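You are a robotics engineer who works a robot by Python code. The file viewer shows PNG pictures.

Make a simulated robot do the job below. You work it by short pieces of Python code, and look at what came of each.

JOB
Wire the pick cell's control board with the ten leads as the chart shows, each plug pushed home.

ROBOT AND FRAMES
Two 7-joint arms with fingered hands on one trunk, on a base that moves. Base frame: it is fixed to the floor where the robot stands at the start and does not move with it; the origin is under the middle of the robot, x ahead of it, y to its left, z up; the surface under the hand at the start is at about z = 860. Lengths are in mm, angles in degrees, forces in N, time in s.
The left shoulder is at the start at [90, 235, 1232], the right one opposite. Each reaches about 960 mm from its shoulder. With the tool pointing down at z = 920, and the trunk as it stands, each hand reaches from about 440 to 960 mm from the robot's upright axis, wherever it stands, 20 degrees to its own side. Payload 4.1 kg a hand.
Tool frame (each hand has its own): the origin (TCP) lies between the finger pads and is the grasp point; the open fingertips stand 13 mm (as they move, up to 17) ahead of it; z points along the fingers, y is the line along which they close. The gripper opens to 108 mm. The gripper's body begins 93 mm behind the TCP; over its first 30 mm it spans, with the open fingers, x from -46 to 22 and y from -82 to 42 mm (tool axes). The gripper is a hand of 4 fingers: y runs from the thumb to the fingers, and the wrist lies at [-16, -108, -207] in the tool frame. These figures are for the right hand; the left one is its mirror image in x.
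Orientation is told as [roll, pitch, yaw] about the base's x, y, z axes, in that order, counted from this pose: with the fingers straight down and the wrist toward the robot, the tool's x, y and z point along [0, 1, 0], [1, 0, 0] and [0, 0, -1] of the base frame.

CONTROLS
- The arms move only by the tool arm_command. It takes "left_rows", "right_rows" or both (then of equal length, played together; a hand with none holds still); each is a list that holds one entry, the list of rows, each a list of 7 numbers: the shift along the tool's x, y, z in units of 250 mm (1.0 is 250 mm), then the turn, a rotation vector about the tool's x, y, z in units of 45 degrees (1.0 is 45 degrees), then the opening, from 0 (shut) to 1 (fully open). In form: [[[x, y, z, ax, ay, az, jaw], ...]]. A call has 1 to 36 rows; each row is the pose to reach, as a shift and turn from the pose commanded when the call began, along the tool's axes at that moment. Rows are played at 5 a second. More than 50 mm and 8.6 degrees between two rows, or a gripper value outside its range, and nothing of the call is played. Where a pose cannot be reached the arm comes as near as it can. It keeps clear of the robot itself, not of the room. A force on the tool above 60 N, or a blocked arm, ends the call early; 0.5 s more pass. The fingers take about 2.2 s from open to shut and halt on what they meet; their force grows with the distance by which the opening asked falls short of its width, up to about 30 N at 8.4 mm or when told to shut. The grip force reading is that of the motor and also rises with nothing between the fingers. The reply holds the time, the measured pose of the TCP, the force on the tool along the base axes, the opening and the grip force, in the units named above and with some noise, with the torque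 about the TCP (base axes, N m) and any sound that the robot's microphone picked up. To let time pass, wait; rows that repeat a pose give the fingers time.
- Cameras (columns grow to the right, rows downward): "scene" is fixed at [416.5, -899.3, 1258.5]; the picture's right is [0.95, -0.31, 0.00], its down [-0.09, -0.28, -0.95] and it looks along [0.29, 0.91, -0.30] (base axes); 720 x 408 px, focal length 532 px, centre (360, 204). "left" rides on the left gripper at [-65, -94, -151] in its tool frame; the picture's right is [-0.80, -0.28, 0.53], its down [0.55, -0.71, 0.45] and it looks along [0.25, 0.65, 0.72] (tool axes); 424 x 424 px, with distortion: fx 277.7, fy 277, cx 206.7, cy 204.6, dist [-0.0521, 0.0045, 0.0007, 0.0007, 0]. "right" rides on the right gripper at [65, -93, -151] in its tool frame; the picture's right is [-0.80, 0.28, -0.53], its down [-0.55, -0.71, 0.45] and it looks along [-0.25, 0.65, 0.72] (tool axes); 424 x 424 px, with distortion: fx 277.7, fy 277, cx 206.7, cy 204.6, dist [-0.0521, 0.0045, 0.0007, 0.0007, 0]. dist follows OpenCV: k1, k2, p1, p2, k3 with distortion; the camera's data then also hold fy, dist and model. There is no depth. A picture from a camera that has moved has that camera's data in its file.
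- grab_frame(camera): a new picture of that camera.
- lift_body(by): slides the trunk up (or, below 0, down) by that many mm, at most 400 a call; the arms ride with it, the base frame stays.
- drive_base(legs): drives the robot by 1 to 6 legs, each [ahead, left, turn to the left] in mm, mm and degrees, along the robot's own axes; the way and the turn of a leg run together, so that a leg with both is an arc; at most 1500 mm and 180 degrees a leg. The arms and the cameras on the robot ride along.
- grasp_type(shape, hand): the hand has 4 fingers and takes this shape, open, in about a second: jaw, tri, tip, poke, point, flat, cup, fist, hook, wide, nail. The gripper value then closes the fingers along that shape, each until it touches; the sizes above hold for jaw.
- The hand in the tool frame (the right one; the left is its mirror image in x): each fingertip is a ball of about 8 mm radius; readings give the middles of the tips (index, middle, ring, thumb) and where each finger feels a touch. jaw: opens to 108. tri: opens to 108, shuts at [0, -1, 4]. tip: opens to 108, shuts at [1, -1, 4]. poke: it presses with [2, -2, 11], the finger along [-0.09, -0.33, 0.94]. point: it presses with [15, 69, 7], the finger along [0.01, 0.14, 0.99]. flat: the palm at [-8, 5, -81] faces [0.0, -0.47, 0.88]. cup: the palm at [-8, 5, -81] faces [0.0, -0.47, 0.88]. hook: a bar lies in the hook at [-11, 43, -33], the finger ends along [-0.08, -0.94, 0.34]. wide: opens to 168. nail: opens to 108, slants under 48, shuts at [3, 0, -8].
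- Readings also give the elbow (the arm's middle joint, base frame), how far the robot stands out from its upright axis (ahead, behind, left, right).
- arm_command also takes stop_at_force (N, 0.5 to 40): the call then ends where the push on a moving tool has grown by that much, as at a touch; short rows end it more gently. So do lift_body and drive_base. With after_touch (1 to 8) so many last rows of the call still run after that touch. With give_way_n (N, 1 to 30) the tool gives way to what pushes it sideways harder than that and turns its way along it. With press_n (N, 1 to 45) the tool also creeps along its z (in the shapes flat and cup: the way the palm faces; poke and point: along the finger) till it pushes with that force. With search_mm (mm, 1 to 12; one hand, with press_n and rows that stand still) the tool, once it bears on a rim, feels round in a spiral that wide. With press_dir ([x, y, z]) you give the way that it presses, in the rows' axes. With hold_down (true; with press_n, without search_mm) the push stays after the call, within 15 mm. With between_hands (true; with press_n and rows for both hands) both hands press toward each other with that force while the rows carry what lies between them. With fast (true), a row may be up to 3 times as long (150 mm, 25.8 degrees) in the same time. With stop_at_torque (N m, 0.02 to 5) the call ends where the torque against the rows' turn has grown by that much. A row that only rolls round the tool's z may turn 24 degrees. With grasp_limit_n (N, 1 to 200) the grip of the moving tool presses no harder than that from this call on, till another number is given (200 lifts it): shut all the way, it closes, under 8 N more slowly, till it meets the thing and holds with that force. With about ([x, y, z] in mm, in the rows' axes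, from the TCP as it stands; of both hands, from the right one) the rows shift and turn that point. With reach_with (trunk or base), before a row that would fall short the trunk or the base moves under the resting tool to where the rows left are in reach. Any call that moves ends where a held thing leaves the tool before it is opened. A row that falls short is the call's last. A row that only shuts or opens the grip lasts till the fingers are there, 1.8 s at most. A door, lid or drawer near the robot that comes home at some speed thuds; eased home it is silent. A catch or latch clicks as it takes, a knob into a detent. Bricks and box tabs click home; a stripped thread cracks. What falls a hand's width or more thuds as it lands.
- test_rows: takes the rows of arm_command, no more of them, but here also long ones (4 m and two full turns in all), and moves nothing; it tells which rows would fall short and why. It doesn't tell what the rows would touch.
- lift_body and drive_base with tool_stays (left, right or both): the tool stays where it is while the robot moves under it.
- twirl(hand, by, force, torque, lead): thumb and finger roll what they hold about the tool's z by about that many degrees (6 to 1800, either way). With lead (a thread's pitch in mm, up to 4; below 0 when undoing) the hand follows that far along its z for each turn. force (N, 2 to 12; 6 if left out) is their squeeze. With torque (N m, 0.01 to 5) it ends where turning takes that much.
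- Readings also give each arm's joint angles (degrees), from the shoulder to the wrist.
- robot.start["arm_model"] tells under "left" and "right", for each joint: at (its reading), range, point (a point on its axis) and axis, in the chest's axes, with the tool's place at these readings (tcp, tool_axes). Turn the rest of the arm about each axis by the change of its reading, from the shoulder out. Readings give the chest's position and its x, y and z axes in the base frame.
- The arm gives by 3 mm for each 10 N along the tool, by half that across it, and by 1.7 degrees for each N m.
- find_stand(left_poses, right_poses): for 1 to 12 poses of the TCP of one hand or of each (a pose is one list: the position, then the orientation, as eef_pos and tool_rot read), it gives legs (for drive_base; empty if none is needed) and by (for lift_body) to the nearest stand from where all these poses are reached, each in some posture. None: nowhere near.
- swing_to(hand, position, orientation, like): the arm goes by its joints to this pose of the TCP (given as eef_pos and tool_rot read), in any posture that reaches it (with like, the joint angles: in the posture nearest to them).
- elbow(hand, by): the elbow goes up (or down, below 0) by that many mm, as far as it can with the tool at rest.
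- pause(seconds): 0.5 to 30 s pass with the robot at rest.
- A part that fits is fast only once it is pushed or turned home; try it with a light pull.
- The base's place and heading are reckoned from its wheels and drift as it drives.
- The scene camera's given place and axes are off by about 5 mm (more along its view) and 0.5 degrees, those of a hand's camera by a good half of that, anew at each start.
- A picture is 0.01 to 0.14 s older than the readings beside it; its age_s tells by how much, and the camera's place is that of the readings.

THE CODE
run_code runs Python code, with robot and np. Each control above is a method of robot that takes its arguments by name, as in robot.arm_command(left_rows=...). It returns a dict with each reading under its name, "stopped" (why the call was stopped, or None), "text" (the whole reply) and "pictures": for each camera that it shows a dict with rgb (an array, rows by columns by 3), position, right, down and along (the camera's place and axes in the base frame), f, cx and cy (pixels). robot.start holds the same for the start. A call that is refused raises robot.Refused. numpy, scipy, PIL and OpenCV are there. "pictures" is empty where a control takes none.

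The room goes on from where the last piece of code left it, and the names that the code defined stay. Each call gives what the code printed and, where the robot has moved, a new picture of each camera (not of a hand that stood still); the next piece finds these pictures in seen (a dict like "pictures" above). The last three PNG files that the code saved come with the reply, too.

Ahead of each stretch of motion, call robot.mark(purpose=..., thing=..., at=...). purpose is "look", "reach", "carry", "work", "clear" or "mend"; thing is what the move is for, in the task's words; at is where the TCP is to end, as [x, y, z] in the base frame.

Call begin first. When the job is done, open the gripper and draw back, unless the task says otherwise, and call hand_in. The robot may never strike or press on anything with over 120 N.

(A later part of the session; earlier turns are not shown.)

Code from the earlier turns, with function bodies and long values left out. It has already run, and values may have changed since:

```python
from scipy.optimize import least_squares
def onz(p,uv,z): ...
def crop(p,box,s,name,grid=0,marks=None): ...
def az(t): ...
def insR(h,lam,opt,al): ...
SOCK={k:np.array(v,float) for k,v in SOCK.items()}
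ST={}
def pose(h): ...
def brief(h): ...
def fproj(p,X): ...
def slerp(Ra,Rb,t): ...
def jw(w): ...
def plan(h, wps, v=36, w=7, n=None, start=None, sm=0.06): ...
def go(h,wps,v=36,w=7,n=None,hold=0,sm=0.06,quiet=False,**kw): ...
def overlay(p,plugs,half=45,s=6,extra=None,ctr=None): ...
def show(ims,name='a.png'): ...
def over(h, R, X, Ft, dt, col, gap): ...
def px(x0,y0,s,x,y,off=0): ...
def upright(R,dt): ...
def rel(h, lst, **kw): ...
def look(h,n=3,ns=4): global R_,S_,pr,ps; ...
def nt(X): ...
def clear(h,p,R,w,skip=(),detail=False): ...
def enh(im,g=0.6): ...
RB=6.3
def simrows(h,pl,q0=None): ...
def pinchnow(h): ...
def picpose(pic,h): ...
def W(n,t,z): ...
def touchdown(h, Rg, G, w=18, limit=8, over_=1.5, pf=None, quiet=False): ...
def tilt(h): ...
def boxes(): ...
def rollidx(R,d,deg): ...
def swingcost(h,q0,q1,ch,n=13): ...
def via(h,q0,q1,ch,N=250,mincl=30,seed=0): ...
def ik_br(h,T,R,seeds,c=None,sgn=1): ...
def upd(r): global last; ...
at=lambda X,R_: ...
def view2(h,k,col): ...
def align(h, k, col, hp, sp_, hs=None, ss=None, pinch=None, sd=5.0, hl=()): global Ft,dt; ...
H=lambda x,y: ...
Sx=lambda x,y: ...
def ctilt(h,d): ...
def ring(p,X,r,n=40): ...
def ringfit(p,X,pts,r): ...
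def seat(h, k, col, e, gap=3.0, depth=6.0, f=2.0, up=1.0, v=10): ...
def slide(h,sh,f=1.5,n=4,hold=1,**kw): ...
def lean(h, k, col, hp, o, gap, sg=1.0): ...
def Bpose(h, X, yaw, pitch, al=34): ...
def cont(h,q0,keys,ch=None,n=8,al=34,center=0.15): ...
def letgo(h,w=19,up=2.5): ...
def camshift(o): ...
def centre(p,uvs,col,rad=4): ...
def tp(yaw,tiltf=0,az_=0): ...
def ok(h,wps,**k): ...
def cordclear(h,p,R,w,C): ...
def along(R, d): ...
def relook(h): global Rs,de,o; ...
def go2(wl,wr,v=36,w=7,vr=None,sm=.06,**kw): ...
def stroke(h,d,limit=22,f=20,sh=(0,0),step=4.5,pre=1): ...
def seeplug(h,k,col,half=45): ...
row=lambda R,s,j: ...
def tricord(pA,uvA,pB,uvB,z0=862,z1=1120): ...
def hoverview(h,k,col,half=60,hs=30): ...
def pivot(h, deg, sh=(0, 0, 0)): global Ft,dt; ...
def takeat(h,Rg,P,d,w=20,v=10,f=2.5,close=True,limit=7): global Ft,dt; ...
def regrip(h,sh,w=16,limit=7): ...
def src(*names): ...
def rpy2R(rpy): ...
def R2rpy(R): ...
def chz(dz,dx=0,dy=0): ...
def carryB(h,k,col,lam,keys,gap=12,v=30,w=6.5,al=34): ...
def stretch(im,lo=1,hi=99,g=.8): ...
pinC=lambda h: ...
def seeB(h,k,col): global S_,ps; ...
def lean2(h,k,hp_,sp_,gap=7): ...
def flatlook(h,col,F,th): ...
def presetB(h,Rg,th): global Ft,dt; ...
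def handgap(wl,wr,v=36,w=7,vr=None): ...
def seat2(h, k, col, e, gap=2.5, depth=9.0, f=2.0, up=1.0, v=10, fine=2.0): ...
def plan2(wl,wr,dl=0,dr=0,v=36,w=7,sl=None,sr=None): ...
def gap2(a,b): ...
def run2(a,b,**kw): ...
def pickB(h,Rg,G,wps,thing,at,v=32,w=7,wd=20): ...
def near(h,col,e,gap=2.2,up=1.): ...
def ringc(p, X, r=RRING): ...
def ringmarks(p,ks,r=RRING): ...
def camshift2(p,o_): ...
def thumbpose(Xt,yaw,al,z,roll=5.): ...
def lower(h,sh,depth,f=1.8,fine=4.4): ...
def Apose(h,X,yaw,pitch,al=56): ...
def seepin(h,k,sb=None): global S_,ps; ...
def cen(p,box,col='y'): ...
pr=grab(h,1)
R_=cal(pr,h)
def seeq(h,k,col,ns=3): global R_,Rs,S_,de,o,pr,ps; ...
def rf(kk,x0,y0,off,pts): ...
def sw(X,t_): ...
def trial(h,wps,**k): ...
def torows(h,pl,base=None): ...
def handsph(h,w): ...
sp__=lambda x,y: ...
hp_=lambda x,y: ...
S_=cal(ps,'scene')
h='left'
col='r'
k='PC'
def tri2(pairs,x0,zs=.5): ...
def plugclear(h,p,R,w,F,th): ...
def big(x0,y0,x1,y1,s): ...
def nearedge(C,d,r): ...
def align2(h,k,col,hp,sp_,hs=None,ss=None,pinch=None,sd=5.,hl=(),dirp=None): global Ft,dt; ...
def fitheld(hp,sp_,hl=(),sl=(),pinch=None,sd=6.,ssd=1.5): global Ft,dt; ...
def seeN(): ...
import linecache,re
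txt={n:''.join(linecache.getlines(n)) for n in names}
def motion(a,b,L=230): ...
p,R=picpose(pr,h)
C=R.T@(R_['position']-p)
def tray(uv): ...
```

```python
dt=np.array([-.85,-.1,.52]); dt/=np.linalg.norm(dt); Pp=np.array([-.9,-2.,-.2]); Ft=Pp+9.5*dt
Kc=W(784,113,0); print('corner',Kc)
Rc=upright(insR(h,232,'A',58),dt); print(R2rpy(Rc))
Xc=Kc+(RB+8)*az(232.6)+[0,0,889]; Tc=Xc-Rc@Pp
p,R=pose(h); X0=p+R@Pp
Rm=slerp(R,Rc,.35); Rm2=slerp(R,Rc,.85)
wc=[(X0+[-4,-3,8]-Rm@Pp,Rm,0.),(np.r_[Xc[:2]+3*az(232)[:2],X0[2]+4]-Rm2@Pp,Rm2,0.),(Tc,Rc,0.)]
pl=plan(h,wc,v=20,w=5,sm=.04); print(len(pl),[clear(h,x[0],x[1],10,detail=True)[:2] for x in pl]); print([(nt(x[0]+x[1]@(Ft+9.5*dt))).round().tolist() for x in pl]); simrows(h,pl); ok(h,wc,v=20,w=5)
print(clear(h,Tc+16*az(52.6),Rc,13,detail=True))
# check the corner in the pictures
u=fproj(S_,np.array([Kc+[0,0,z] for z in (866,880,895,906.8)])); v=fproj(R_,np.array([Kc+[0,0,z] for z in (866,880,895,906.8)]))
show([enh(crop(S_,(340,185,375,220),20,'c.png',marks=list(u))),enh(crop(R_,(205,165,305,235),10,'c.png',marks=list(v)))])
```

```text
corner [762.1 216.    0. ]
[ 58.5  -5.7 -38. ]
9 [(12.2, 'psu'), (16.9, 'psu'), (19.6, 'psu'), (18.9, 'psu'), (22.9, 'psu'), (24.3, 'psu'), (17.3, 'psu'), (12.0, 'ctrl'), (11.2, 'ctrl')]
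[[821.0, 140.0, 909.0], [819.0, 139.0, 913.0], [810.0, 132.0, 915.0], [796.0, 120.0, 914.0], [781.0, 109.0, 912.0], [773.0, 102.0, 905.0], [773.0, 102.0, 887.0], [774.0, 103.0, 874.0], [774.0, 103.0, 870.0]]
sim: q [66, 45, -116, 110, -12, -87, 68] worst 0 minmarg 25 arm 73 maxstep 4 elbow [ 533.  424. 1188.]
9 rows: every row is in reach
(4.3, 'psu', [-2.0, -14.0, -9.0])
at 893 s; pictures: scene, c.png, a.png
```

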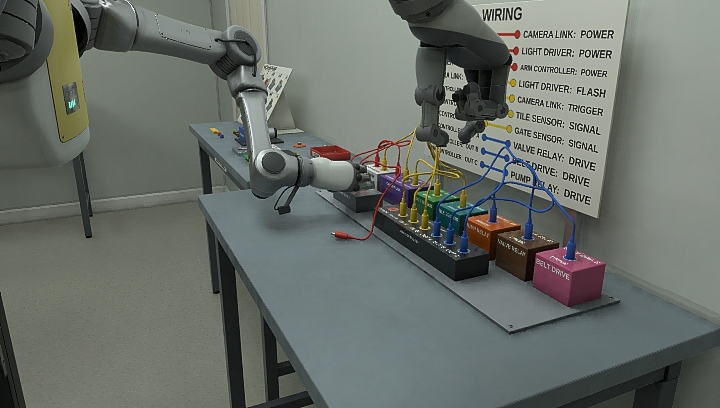

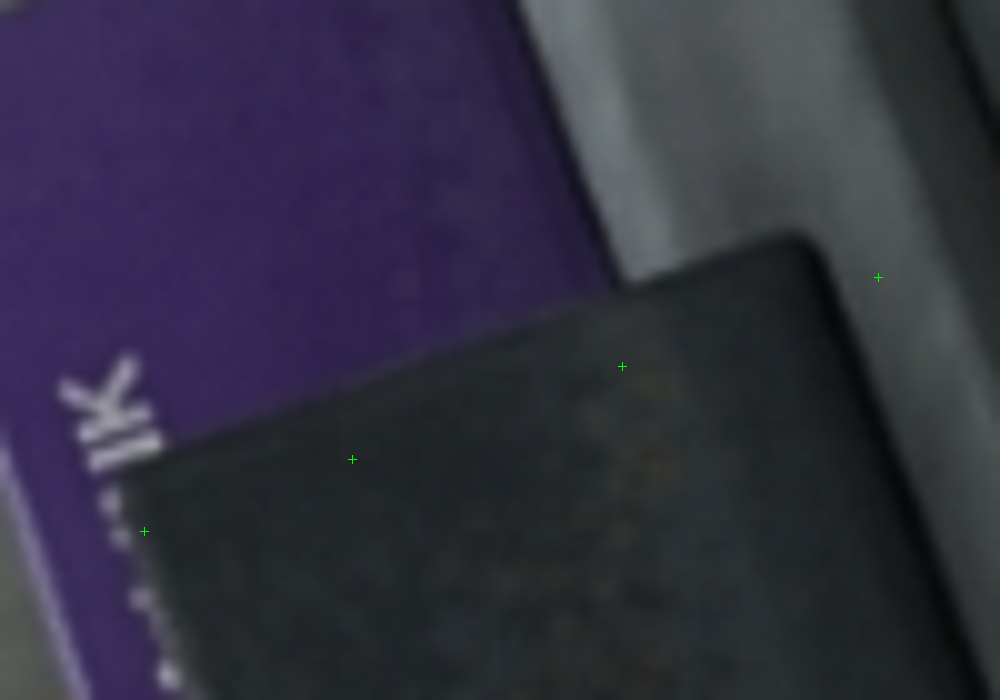

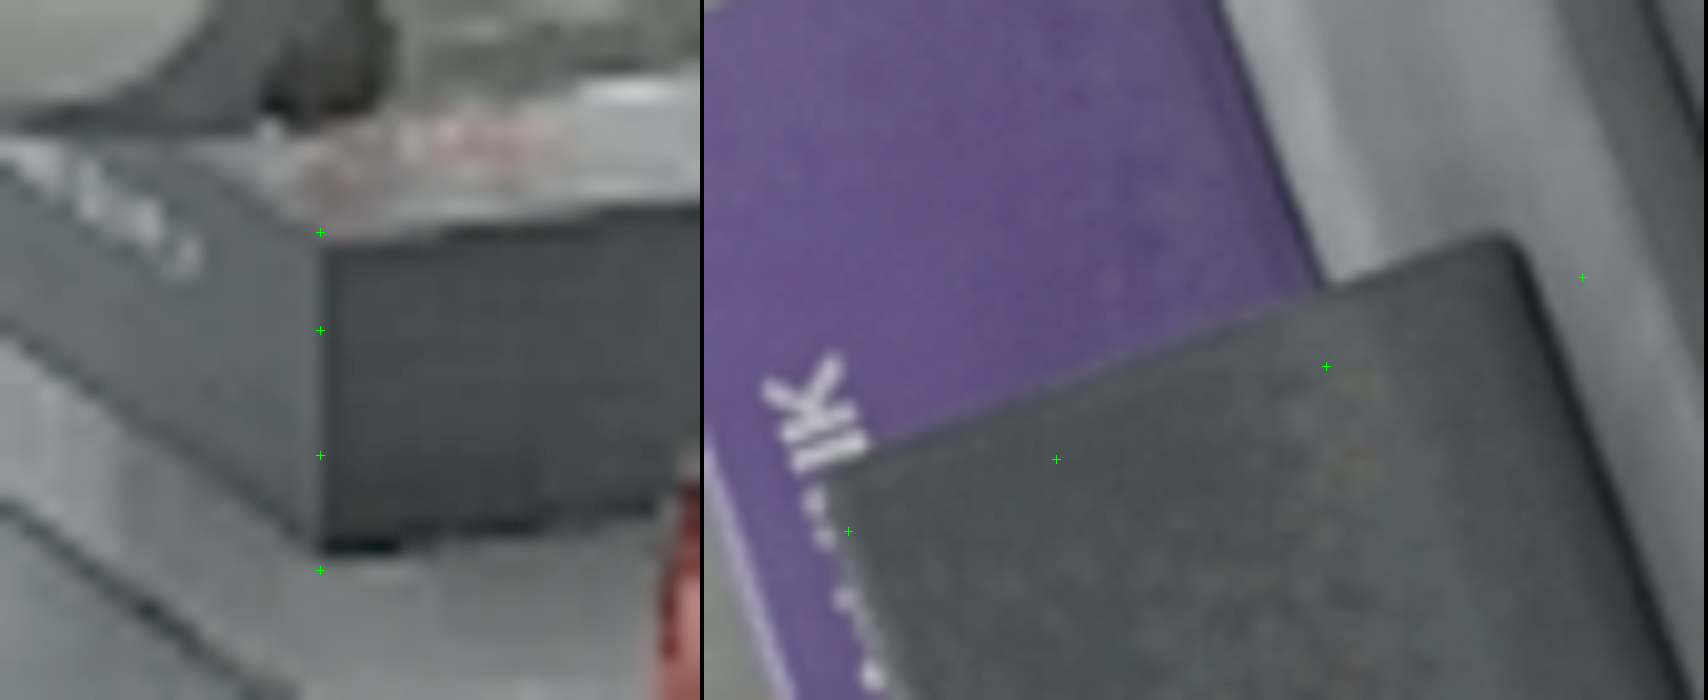

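```python
Kc=np.array([761.3,213.,0])
Xc=Kc+(RB+7)*az(232.6)+[0,0,893]; Tc=Xc-Rc@Pp
wc=[(X0+[-4,-3,8]-Rm@Pp,Rm,0.),(np.r_[Xc[:2]+3*az(232)[:2],X0[2]+4]-Rm2@Pp,Rm2,0.),(Tc,Rc,0.)]
robot.mark(purpose='mend',thing='red plug: reseat it in the pinch against the power supply corner',at=[float(x) for x in Tc])
go(h,wc,v=20,w=5,sm=.04,grasp_limit_n=3.5); ctilt(h,dt)
look(h,n=1,ns=2); p,R=picpose(pr,h); KK=[Kc+[0,0,z] for z in (870,880,895,906.8)]
show([enh(overlay(R_,[(p+R@Ft,R@dt,col)],half=45,s=10,extra=KK)),enh(overlay(S_,[(p+R@Ft,R@dt,col)],half=20,s=20,extra=KK))])
```

```text
t 894.9 left pos [755.5, 201.9, 894.1] rot [58.5, -5.8, -37.9] F [-0.8, -0.1, -0.2] T [0.02, 0.03, -0.01] open 5.1 grip 3.2 q [66.3, 44.5, -115.3, 110.4, -12.1, -87.6, 67.8] tips [-3.1, 10.1, -7.2] [-2.3, -11.9, -8.8] stopped None
   >> left_touch: [[0.5, 5.1, -3.3], -, -, [2.7, -6.8, -0.5]]
   >> left joints allow a turn about the tool's z of: [270.0, -150.0]
   err [0.4 0.1 0.2] ang 0.1
tilt idx 46 thumb 62 mean 54 | axial -0.5 -0.4 | touch dist 12.4 tips 22.1
at 895 s; pictures: scene, left, a.png
```

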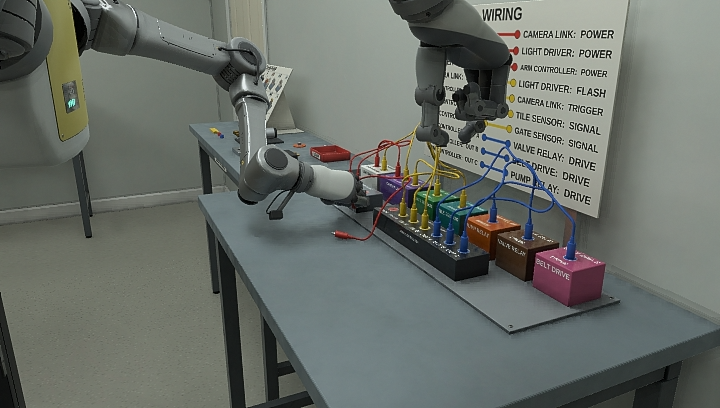

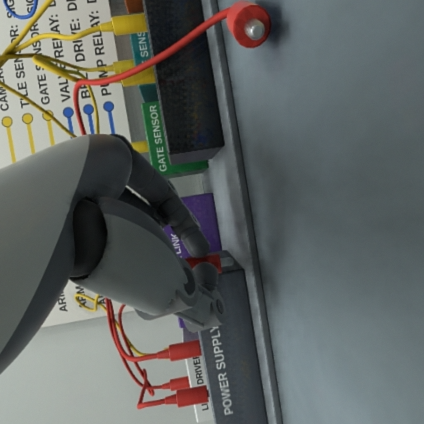

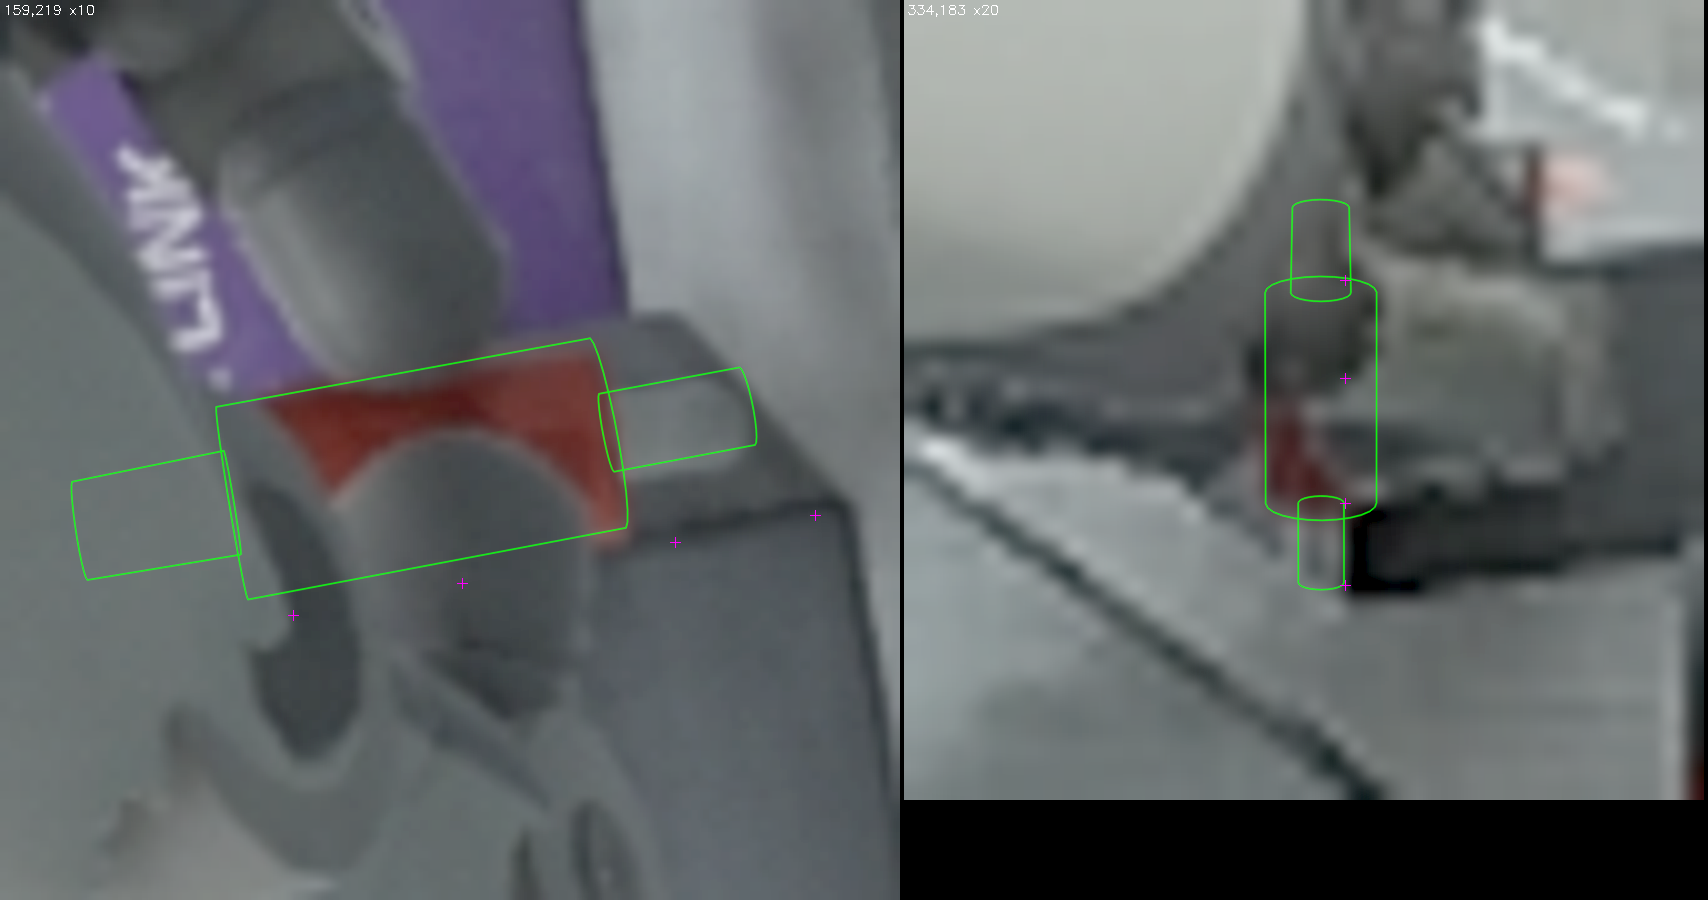

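```python
p0=pose(h)[0]; u=az(53.5)
rel(h,[(list(u*s),0.) for s in (3,5.5,7.5,9.5,11.5)],stop_at_force=9,grasp_limit_n=2.5); brief(h); print('moved',(pose(h)[0]-p0)@u,pose(h)[0]-p0); ctilt(h,dt)
look(h,n=1,ns=2); p,R=picpose(pr,h)
show([enh(overlay(R_,[(p+R@Ft,R@dt,col)],half=45,s=10,extra=KK)),enh(overlay(S_,[(p+R@Ft,R@dt,col)],half=20,s=20,extra=KK))])
```

```text
t 896.3 left pos [761.3, 207.8, 894.6] rot [58.5, -5.7, -38.3] F [-2.3, -4.6, -2.0] T [0.02, -0.02, 0.0] open 5.4 grip 2.4 q [66.3, 45.5, -115.1, 109.9, -12.4, -86.0, 67.8] tips [-3.1, 10.1, -7.2] [-1.1, -13.0, -8.6] stopped None
   >> left_touch: [[-1.2, 5.4, -4.8], -, -, [-0.1, -6.7, -3.1]]
   >> left joints allow a turn about the tool's z of: [260.0, -160.0]
moved 8.192727640799339 [5.8 5.9 0.5]
tilt idx 33 thumb 40 mean 36 | axial 0.1 1.4 | touch dist 12.3 tips 23.2
at 896 s; pictures: scene, left, a.png
```

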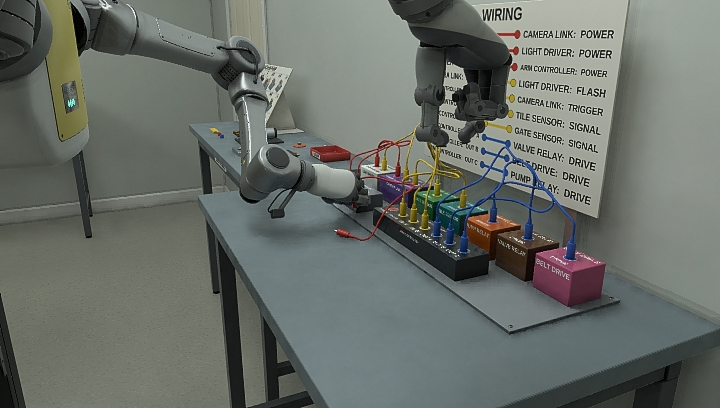

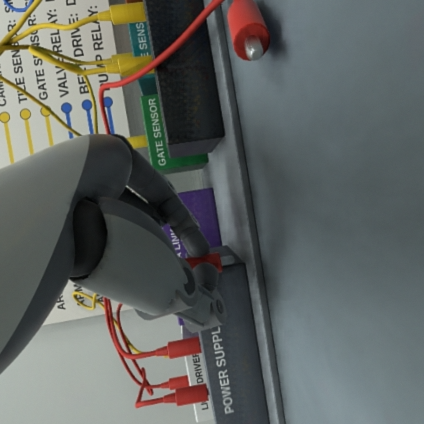

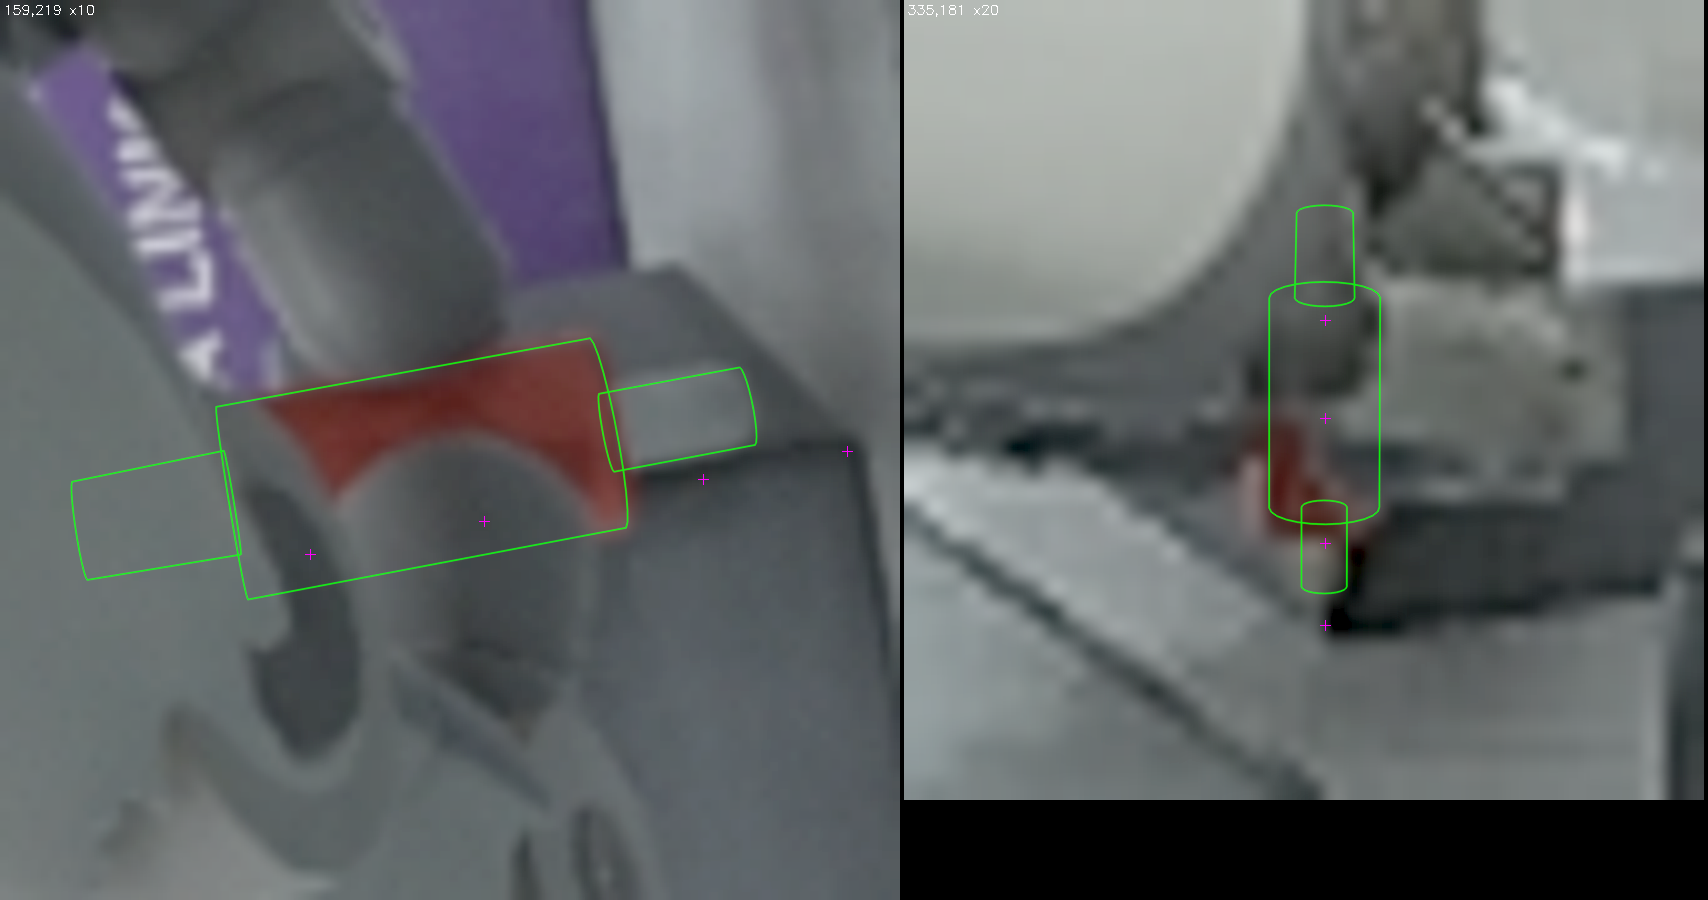

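```python
p,R=pose(h); c=np.array(ST[h+'_fingertips']); mid=p+R@(c[0]+c[3])/2; ax=Kc-RB*u; print('ball line',mid,'behind plug axis',(ax-mid)@u,'lateral',(ax-mid)@az(143.5))
p0=p.copy()
rel(h,[(list(u*1.5+[0,0,-.5]),jw(10.5)),(list(u*3.+[0,0,-1.5]),jw(10.5)),(list(u*3.+[0,0,-1.5]),jw(10.5))],stop_at_force=6,grasp_limit_n=6); brief(h); print('moved',(pose(h)[0]-p0)@u,pose(h)[0]-p0); ctilt(h,dt)
look(h,n=1,ns=2); p,R=picpose(pr,h)
show([enh(overlay(R_,[(p+R@Ft,R@dt,col)],half=45,s=10,extra=KK)),enh(overlay(S_,[(p+R@Ft,R@dt,col)],half=20,s=20,extra=KK))])
```

```text
ball line [755.1 202.7 896.8] behind plug axis 5.6566830262561245 lateral 1.1729011002910665
t 897.4 left pos [764.1, 213.5, 891.6] rot [58.5, -5.7, -38.0] F [-0.3, -0.5, 0.0] T [0.0, -0.05, 0.0] open 9.9 grip 0.1 q [66.2, 45.8, -115.2, 109.2, -12.7, -85.3, 68.0] tips [-2.6, 13.6, -7.6] [-0.9, -14.9, -8.4] stopped None
   >> left_touch: [[-2.1, 6.2, -7.9], -, -, [-2.6, -6.3, -8.3]]
   >> left joints allow a turn about the tool's z of: [260.0, -160.0]
moved 6.247487908421926 [ 2.8  5.7 -3. ]
tilt idx 0 thumb -5 mean -3 | axial 0.2 0.6 | touch dist 12.5 tips 28.6
at 898 s; pictures: scene, left, a.png
```

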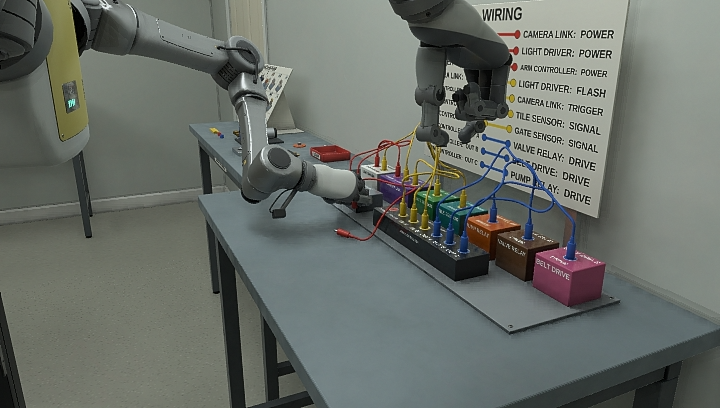

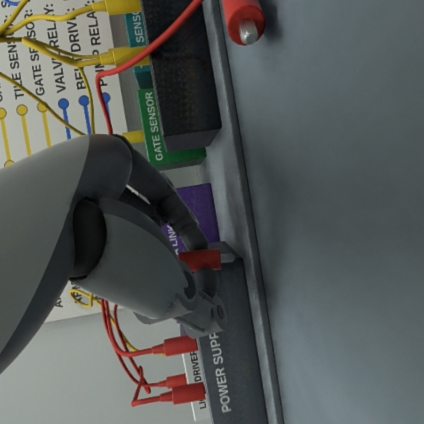

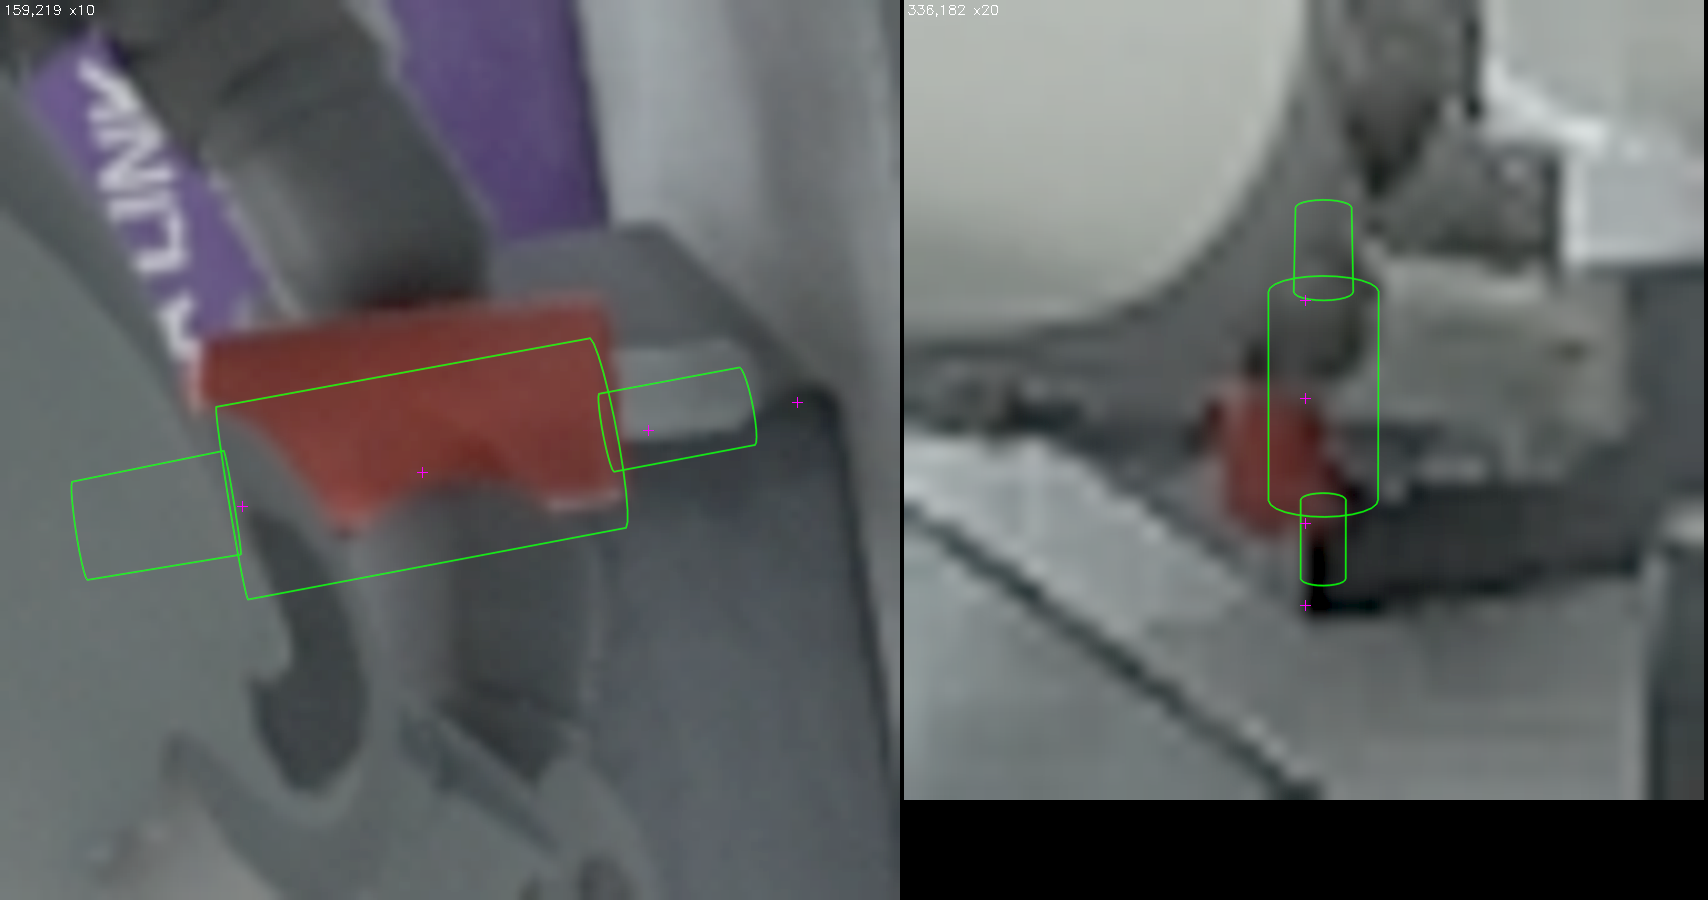

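```python
def fitH(hp,hl=(),pinch=None,ty=-.06,sy=.035):
    # hand picture only: the axis goes through the pinch and lies about square to the closing line
    global Ft,dt
    p,R=picpose(pr,h); pin=pinchnow(h) if pinch is None else pinch
    def res(x):
        F,d=x[:3],x[3:6]/np.linalg.norm(x[3:6]); o=[(fproj(R_,p+R@(F+d*s))[0]-uv)/sg for s,uv,sg in hp]
        for uv,sg in hl:
            A,B=fproj(R_,np.array([p+R@(F-26*d),p+R@F])); u=(B-A)/np.linalg.norm(B-A); o.append([(u[0]*(uv-A)[1]-u[1]*(uv-A)[0])/sg])
        return np.concatenate(o+[np.cross(pin-F,d)/.8,[(d[1]-ty)/sy,(np.linalg.norm(x[3:6])-1)/.01]])
    s=least_squares(res,np.r_[Ft,dt]); Ft,dt=s.x[:3],s.x[3:6]/np.linalg.norm(s.x[3:6]); print('Ft',Ft,'dt',100*dt,'s',(pin-Ft)@dt,'world dir',100*R@dt,'res',s.fun)
fitH([(0,px(159,219,10,614,397,0),.4),(9.5,px(159,219,10,757,381,0),.5),(-25,px(159,219,10,212,445,0),.8)],pinch=np.array([-2.2,-.8,-8.1]))
Ri=upright(insR(h,230,'A',54),dt); Ti=over(h,Ri,SOCK[k],Ft,dt,col,10); print(R2rpy(Ri),clear(h,Ti-[0,0,19.5],Ri,12,skip=('psu',),detail=True),clear(h,Ti-[0,0,19.5],Ri,12,detail=True))
p,R=pose(h)
wu=[(p-8*u+[0,0,6],R,0.),(np.r_[(p-8*u)[:2],Ti[2]-2],slerp(R,Ri,.6),0.),(Ti*.7+.3*np.r_[(p-8*u)[:2],Ti[2]]+[0,0,2],Ri,0.),(Ti,Ri,0.)]
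pl=plan(h,wu,v=18,w=4,sm=.04); print([(nt(x[0]+x[1]@(Ft+9.5*dt))).round().tolist() for x in pl])
if ok(h,wu,v=18,w=4):
    rel(h,[([0,0,0],0.)],grasp_limit_n=5); ctilt(h,dt)
    robot.mark(purpose='carry',thing='red plug to POWER SUPPLY: C',at=[float(x) for x in Ti])
    go(h,wu,v=18,w=4,sm=.04); ctilt(h,dt); seeq(h,k,col)
```

```text
Ft [-12.   -3.6   0.2] dt [-77.9 -10.3  61.9] s -13.05882050661189 world dir [  6.9   9.5 -99.3] res [-0.5 -0.1 -0.6 -0.3  1.7 -0.4  1.1  0.5  1.4 -1.2  0. ]
[ 51.5  -5.9 -39.9] (16.2, 'plugPB', [-0.0, -31.0, -16.0]) (3.8, 'psu', [-2.0, -13.0, -9.0])
[[779.0, 107.0, 873.0], [776.0, 104.0, 877.0], [774.0, 103.0, 891.0], [774.0, 102.0, 907.0], [781.0, 108.0, 915.0], [793.0, 118.0, 917.0], [805.0, 128.0, 918.0], [814.0, 135.0, 917.0], [818.0, 138.0, 917.0]]
9 rows: every row is in reach
tilt idx -7 thumb -11 mean -9 | axial -0.9 0.4 | touch dist 12.8 tips 25.8
t 901.0 left pos [797.2, 250.0, 936.3] rot [51.3, -5.7, -39.8] F [-0.2, -0.8, -0.2] T [0.02, -0.01, 0.03] open 10.9 grip 4.9 q [71.4, 56.5, -112.7, 112.1, -9.1, -69.3, 67.9] tips [-3.2, 11.5, -7.3] [-1.1, -14.2, -8.4] stopped None
   >> left_touch: [[-1.6, 6.7, -8.8], -, -, [-3.1, -7.0, -8.7]]
   >> left joints allow a turn about the tool's z of: [260.0, -190.0]
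   err [-1.4  1.   0.3] ang 0.3
tilt idx -2 thumb -12 mean -7 | axial -1.7 0.6 | touch dist 13.8 tips 25.8
left 
de [0. 0. 0.] tip-sock [ 0.2 -0.9 11.9]
scene crop [349 164] x20 off 804
at 901 s; pictures: scene, left, c.png, a.png
```

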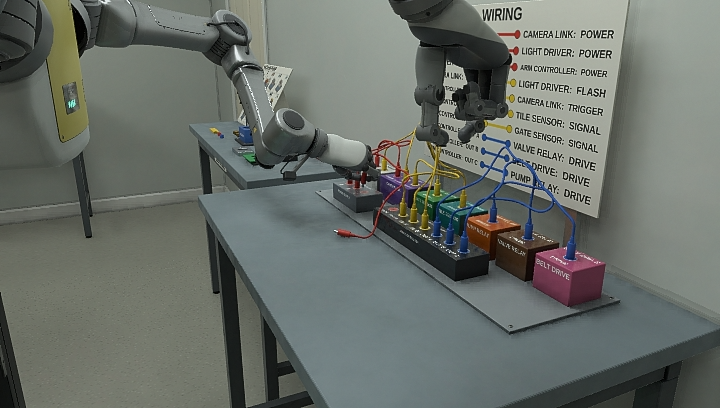

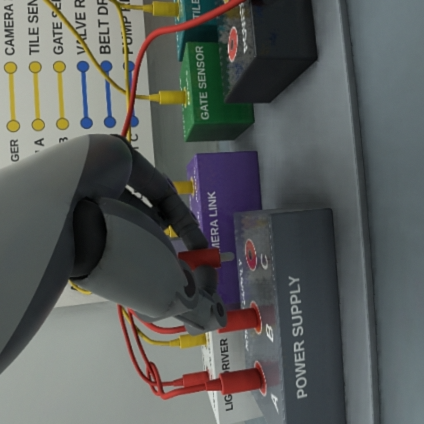

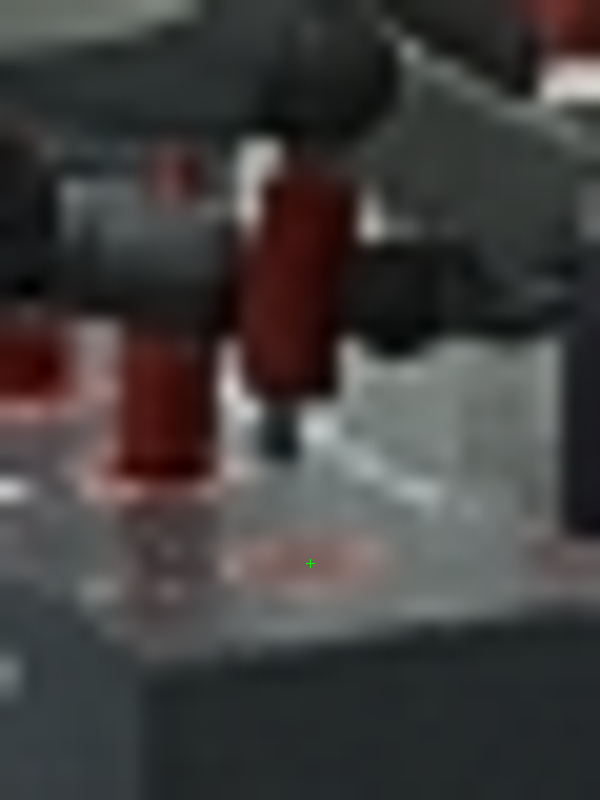

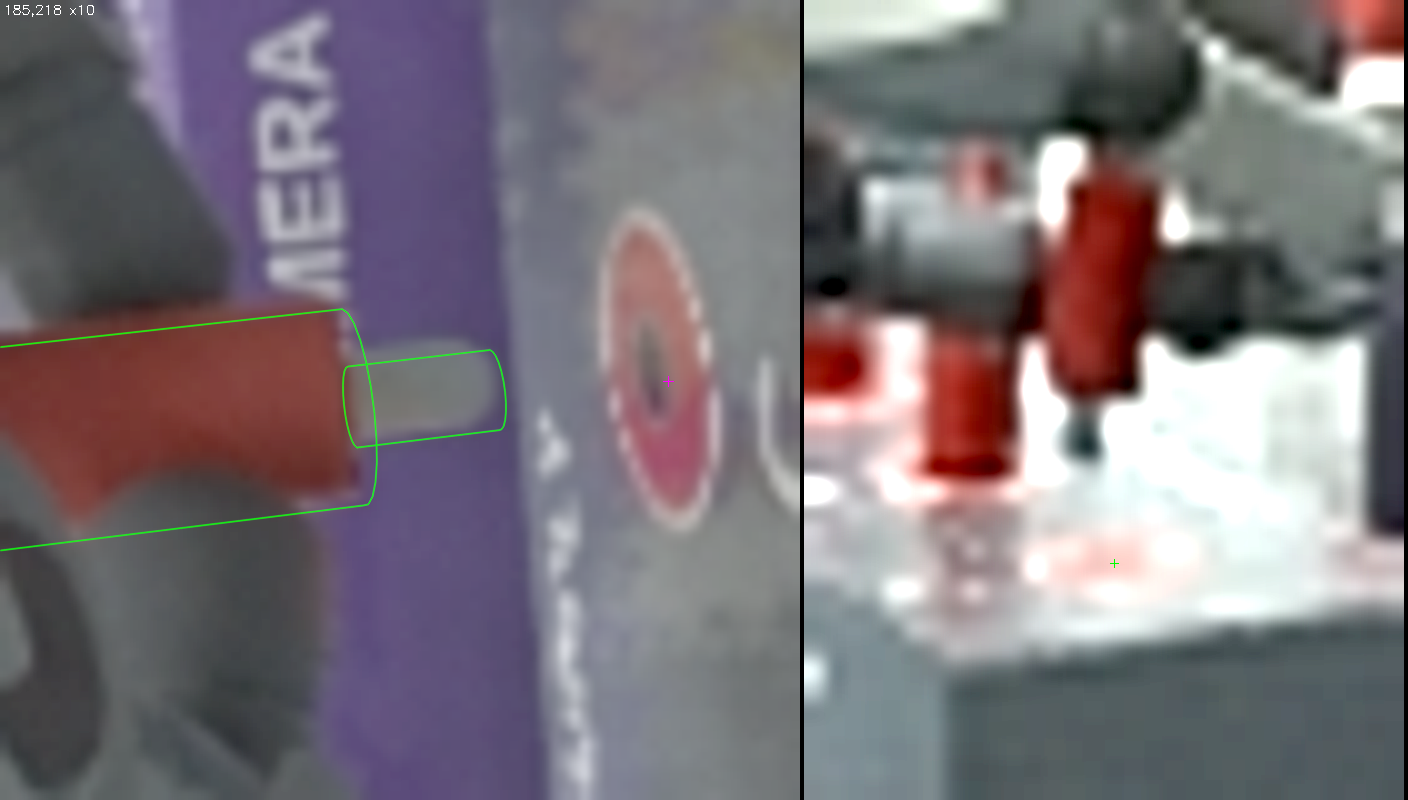

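```python
H_=lambda x,y:px(185,218,10,x,y,0); S2=lambda x,y:px(349,164,20,x,y,804)
e=align2(h,k,col,[(0,H_(350,395),.4),(9.5,H_(496,380),.4)],[(9.5,S2(1082,462),np.array([.3,.6])),(0,S2(1094,393),np.array([.3,.5])),(-25,S2(1115,178),np.array([.3,.6]))],hs=[(SOCK[k],H_(659,370))],ss=S2(1113,563),hl=[(H_(60,428),.6)],sd=6,pinch=np.array([-2.2,-1.,-8.7]))
print(Ft,100*dt)
```

```text
e [  5.1   2.3 -12.6] sd [0.6 0.4 0.4] dir [-11.2  -2.5 -99.3] delta [-1.7  0.3 -0.1] maxres 1.1
[-0.1  0.2  0.1 -0.   0.5  0.6 -0.1 -0.3  0.1  0.2  0.3  0.1 -0.   0.8  0.6 -0.2 -0.1 -0.4 -1.1  0.2 -0.   0.5 -0.   0.7]
[-12.8  -3.9  -1.7] [-82.3 -16.8  54.2]
at 901 s; pictures: none, as the robot has not moved
```

```python
robot.mark(purpose='work',thing='red plug into POWER SUPPLY: C',at=[float(x) for x in pose(h)[0]+e-[0,0,9]])
near(h,col,e,gap=2.6,up=.8); seeq(h,k,col); brief(h)
```

```text
tilt idx -2 thumb -13 mean -7 | axial -1.3 -1.0 | touch dist 13.6 tips 25.8
left 
de [0. 0. 0.] tip-sock [ 3.1 -0.9  2.9]
scene crop [349 164] x20 off 804
t 902.0 left pos [801.8, 251.4, 927.3] rot [55.5, -9.1, -40.1] F [-0.2, -0.8, 0.6] T [0.01, 0.02, 0.01] open 10.9 grip 5.1 q [68.4, 54.7, -112.8, 108.9, -15.8, -72.6, 70.2] tips [-3.2, 11.5, -7.3] [-1.1, -14.2, -8.4] stopped None
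   >> left_touch: [[-1.5, 6.5, -8.6], -, -, [-2.2, -7.0, -9.6]]
   >> left joints allow a turn about the tool's z of: [260.0, -180.0]
at 902 s; pictures: scene, left, c.png, a.png
```

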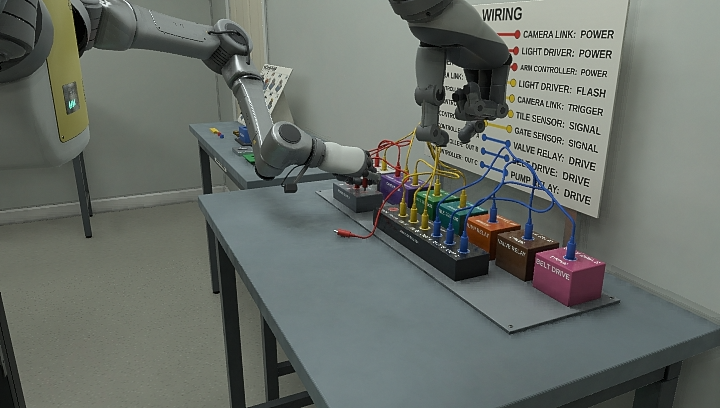

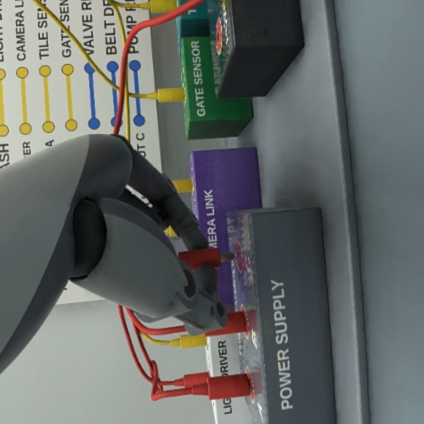

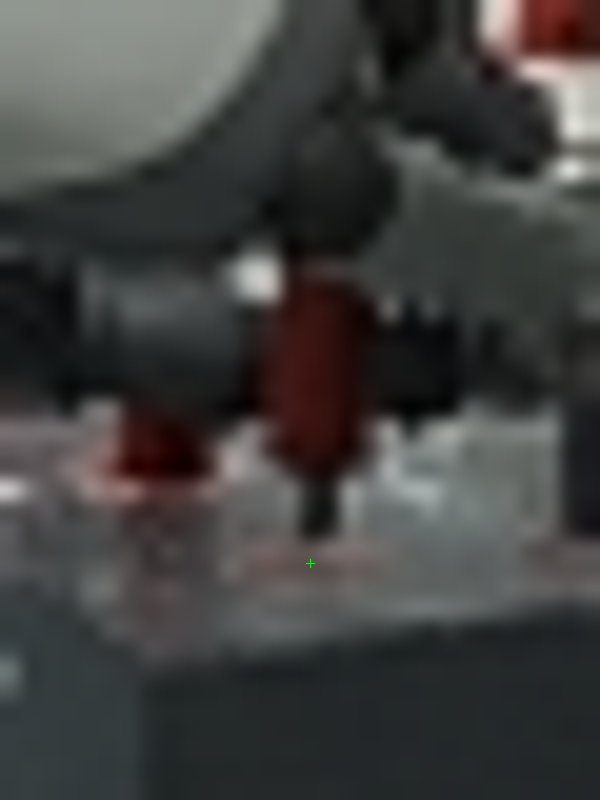

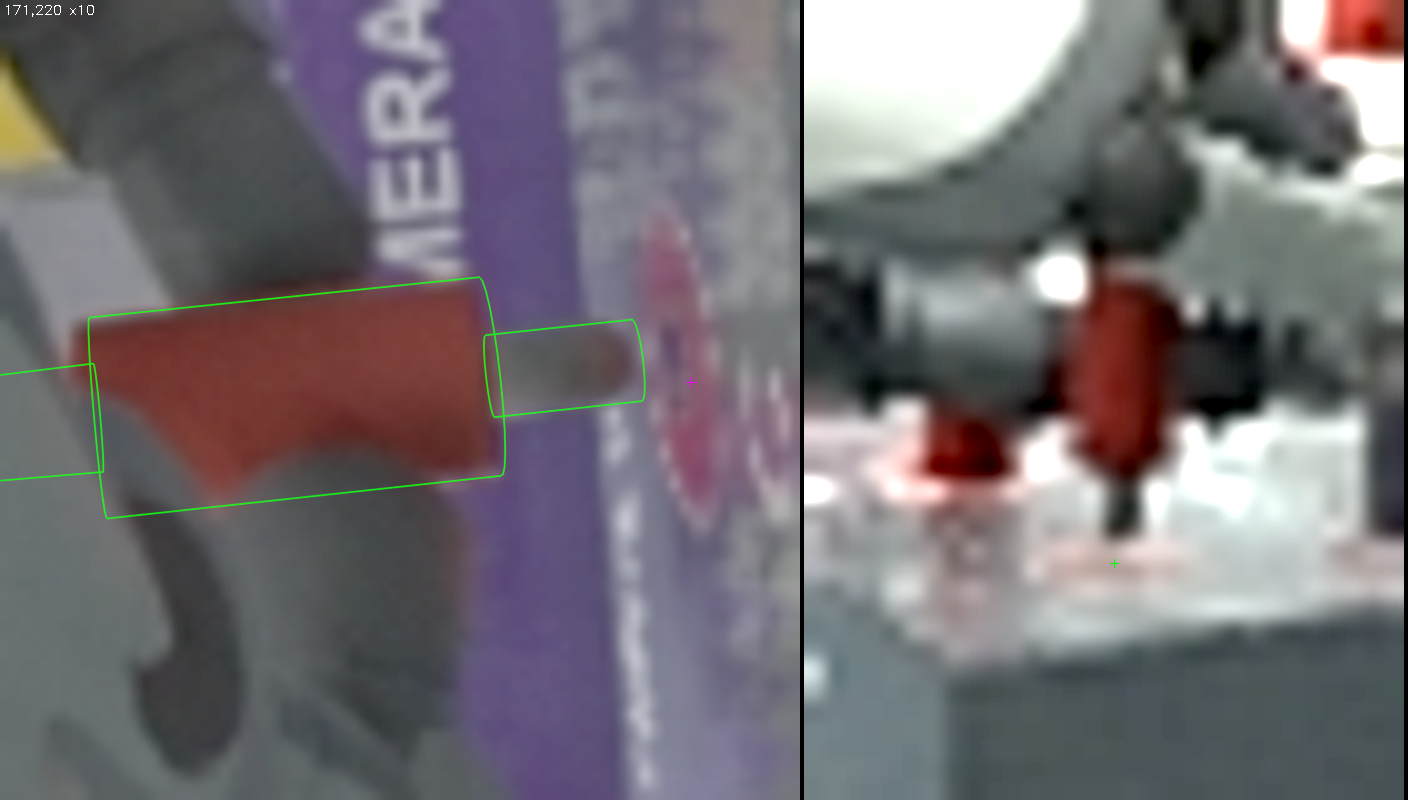

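```python
lower(h,(-1.,.5),5.5,f=1.8,fine=5.5); seeq(h,k,col)
```

```text
t 904.0 left pos [801.4, 251.3, 924.2] rot [55.3, -9.1, -40.3] F [0.3, 0.0, -1.0] T [0.0, -0.04, 0.01] open 10.6 grip 5.3 q [67.9, 54.5, -112.7, 108.6, -16.2, -72.5, 70.3] tips [-3.2, 11.5, -7.3] [-1.1, -14.2, -8.4] stopped stopped in row 6 (left hand): the force on the tool changed by as much as was asked; the commanded pose now lies on the row's line, as far along as the tool got
   >> left_touch: [[-1.6, 6.9, -7.6], -, -, [-1.8, -6.7, -9.0]]
   >> left joints allow a turn about the tool's z of: [260.0, -180.0]
   >> stopped in row 6 (left hand): the force on the tool changed by as much as was asked; the commanded pose now lies on the row's line, as far along as the tool got
moved [-0.4 -0.1 -3.1]
tilt idx 8 thumb -7 mean 1 | axial -0.7 -1.0 | touch dist 13.7 tips 25.8
left 
de [0. 0. 0.] tip-sock [ 1.4 -0.8 -1.2]
scene crop [349 164] x20 off 804
at 904 s; pictures: scene, left, c.png, a.png
```

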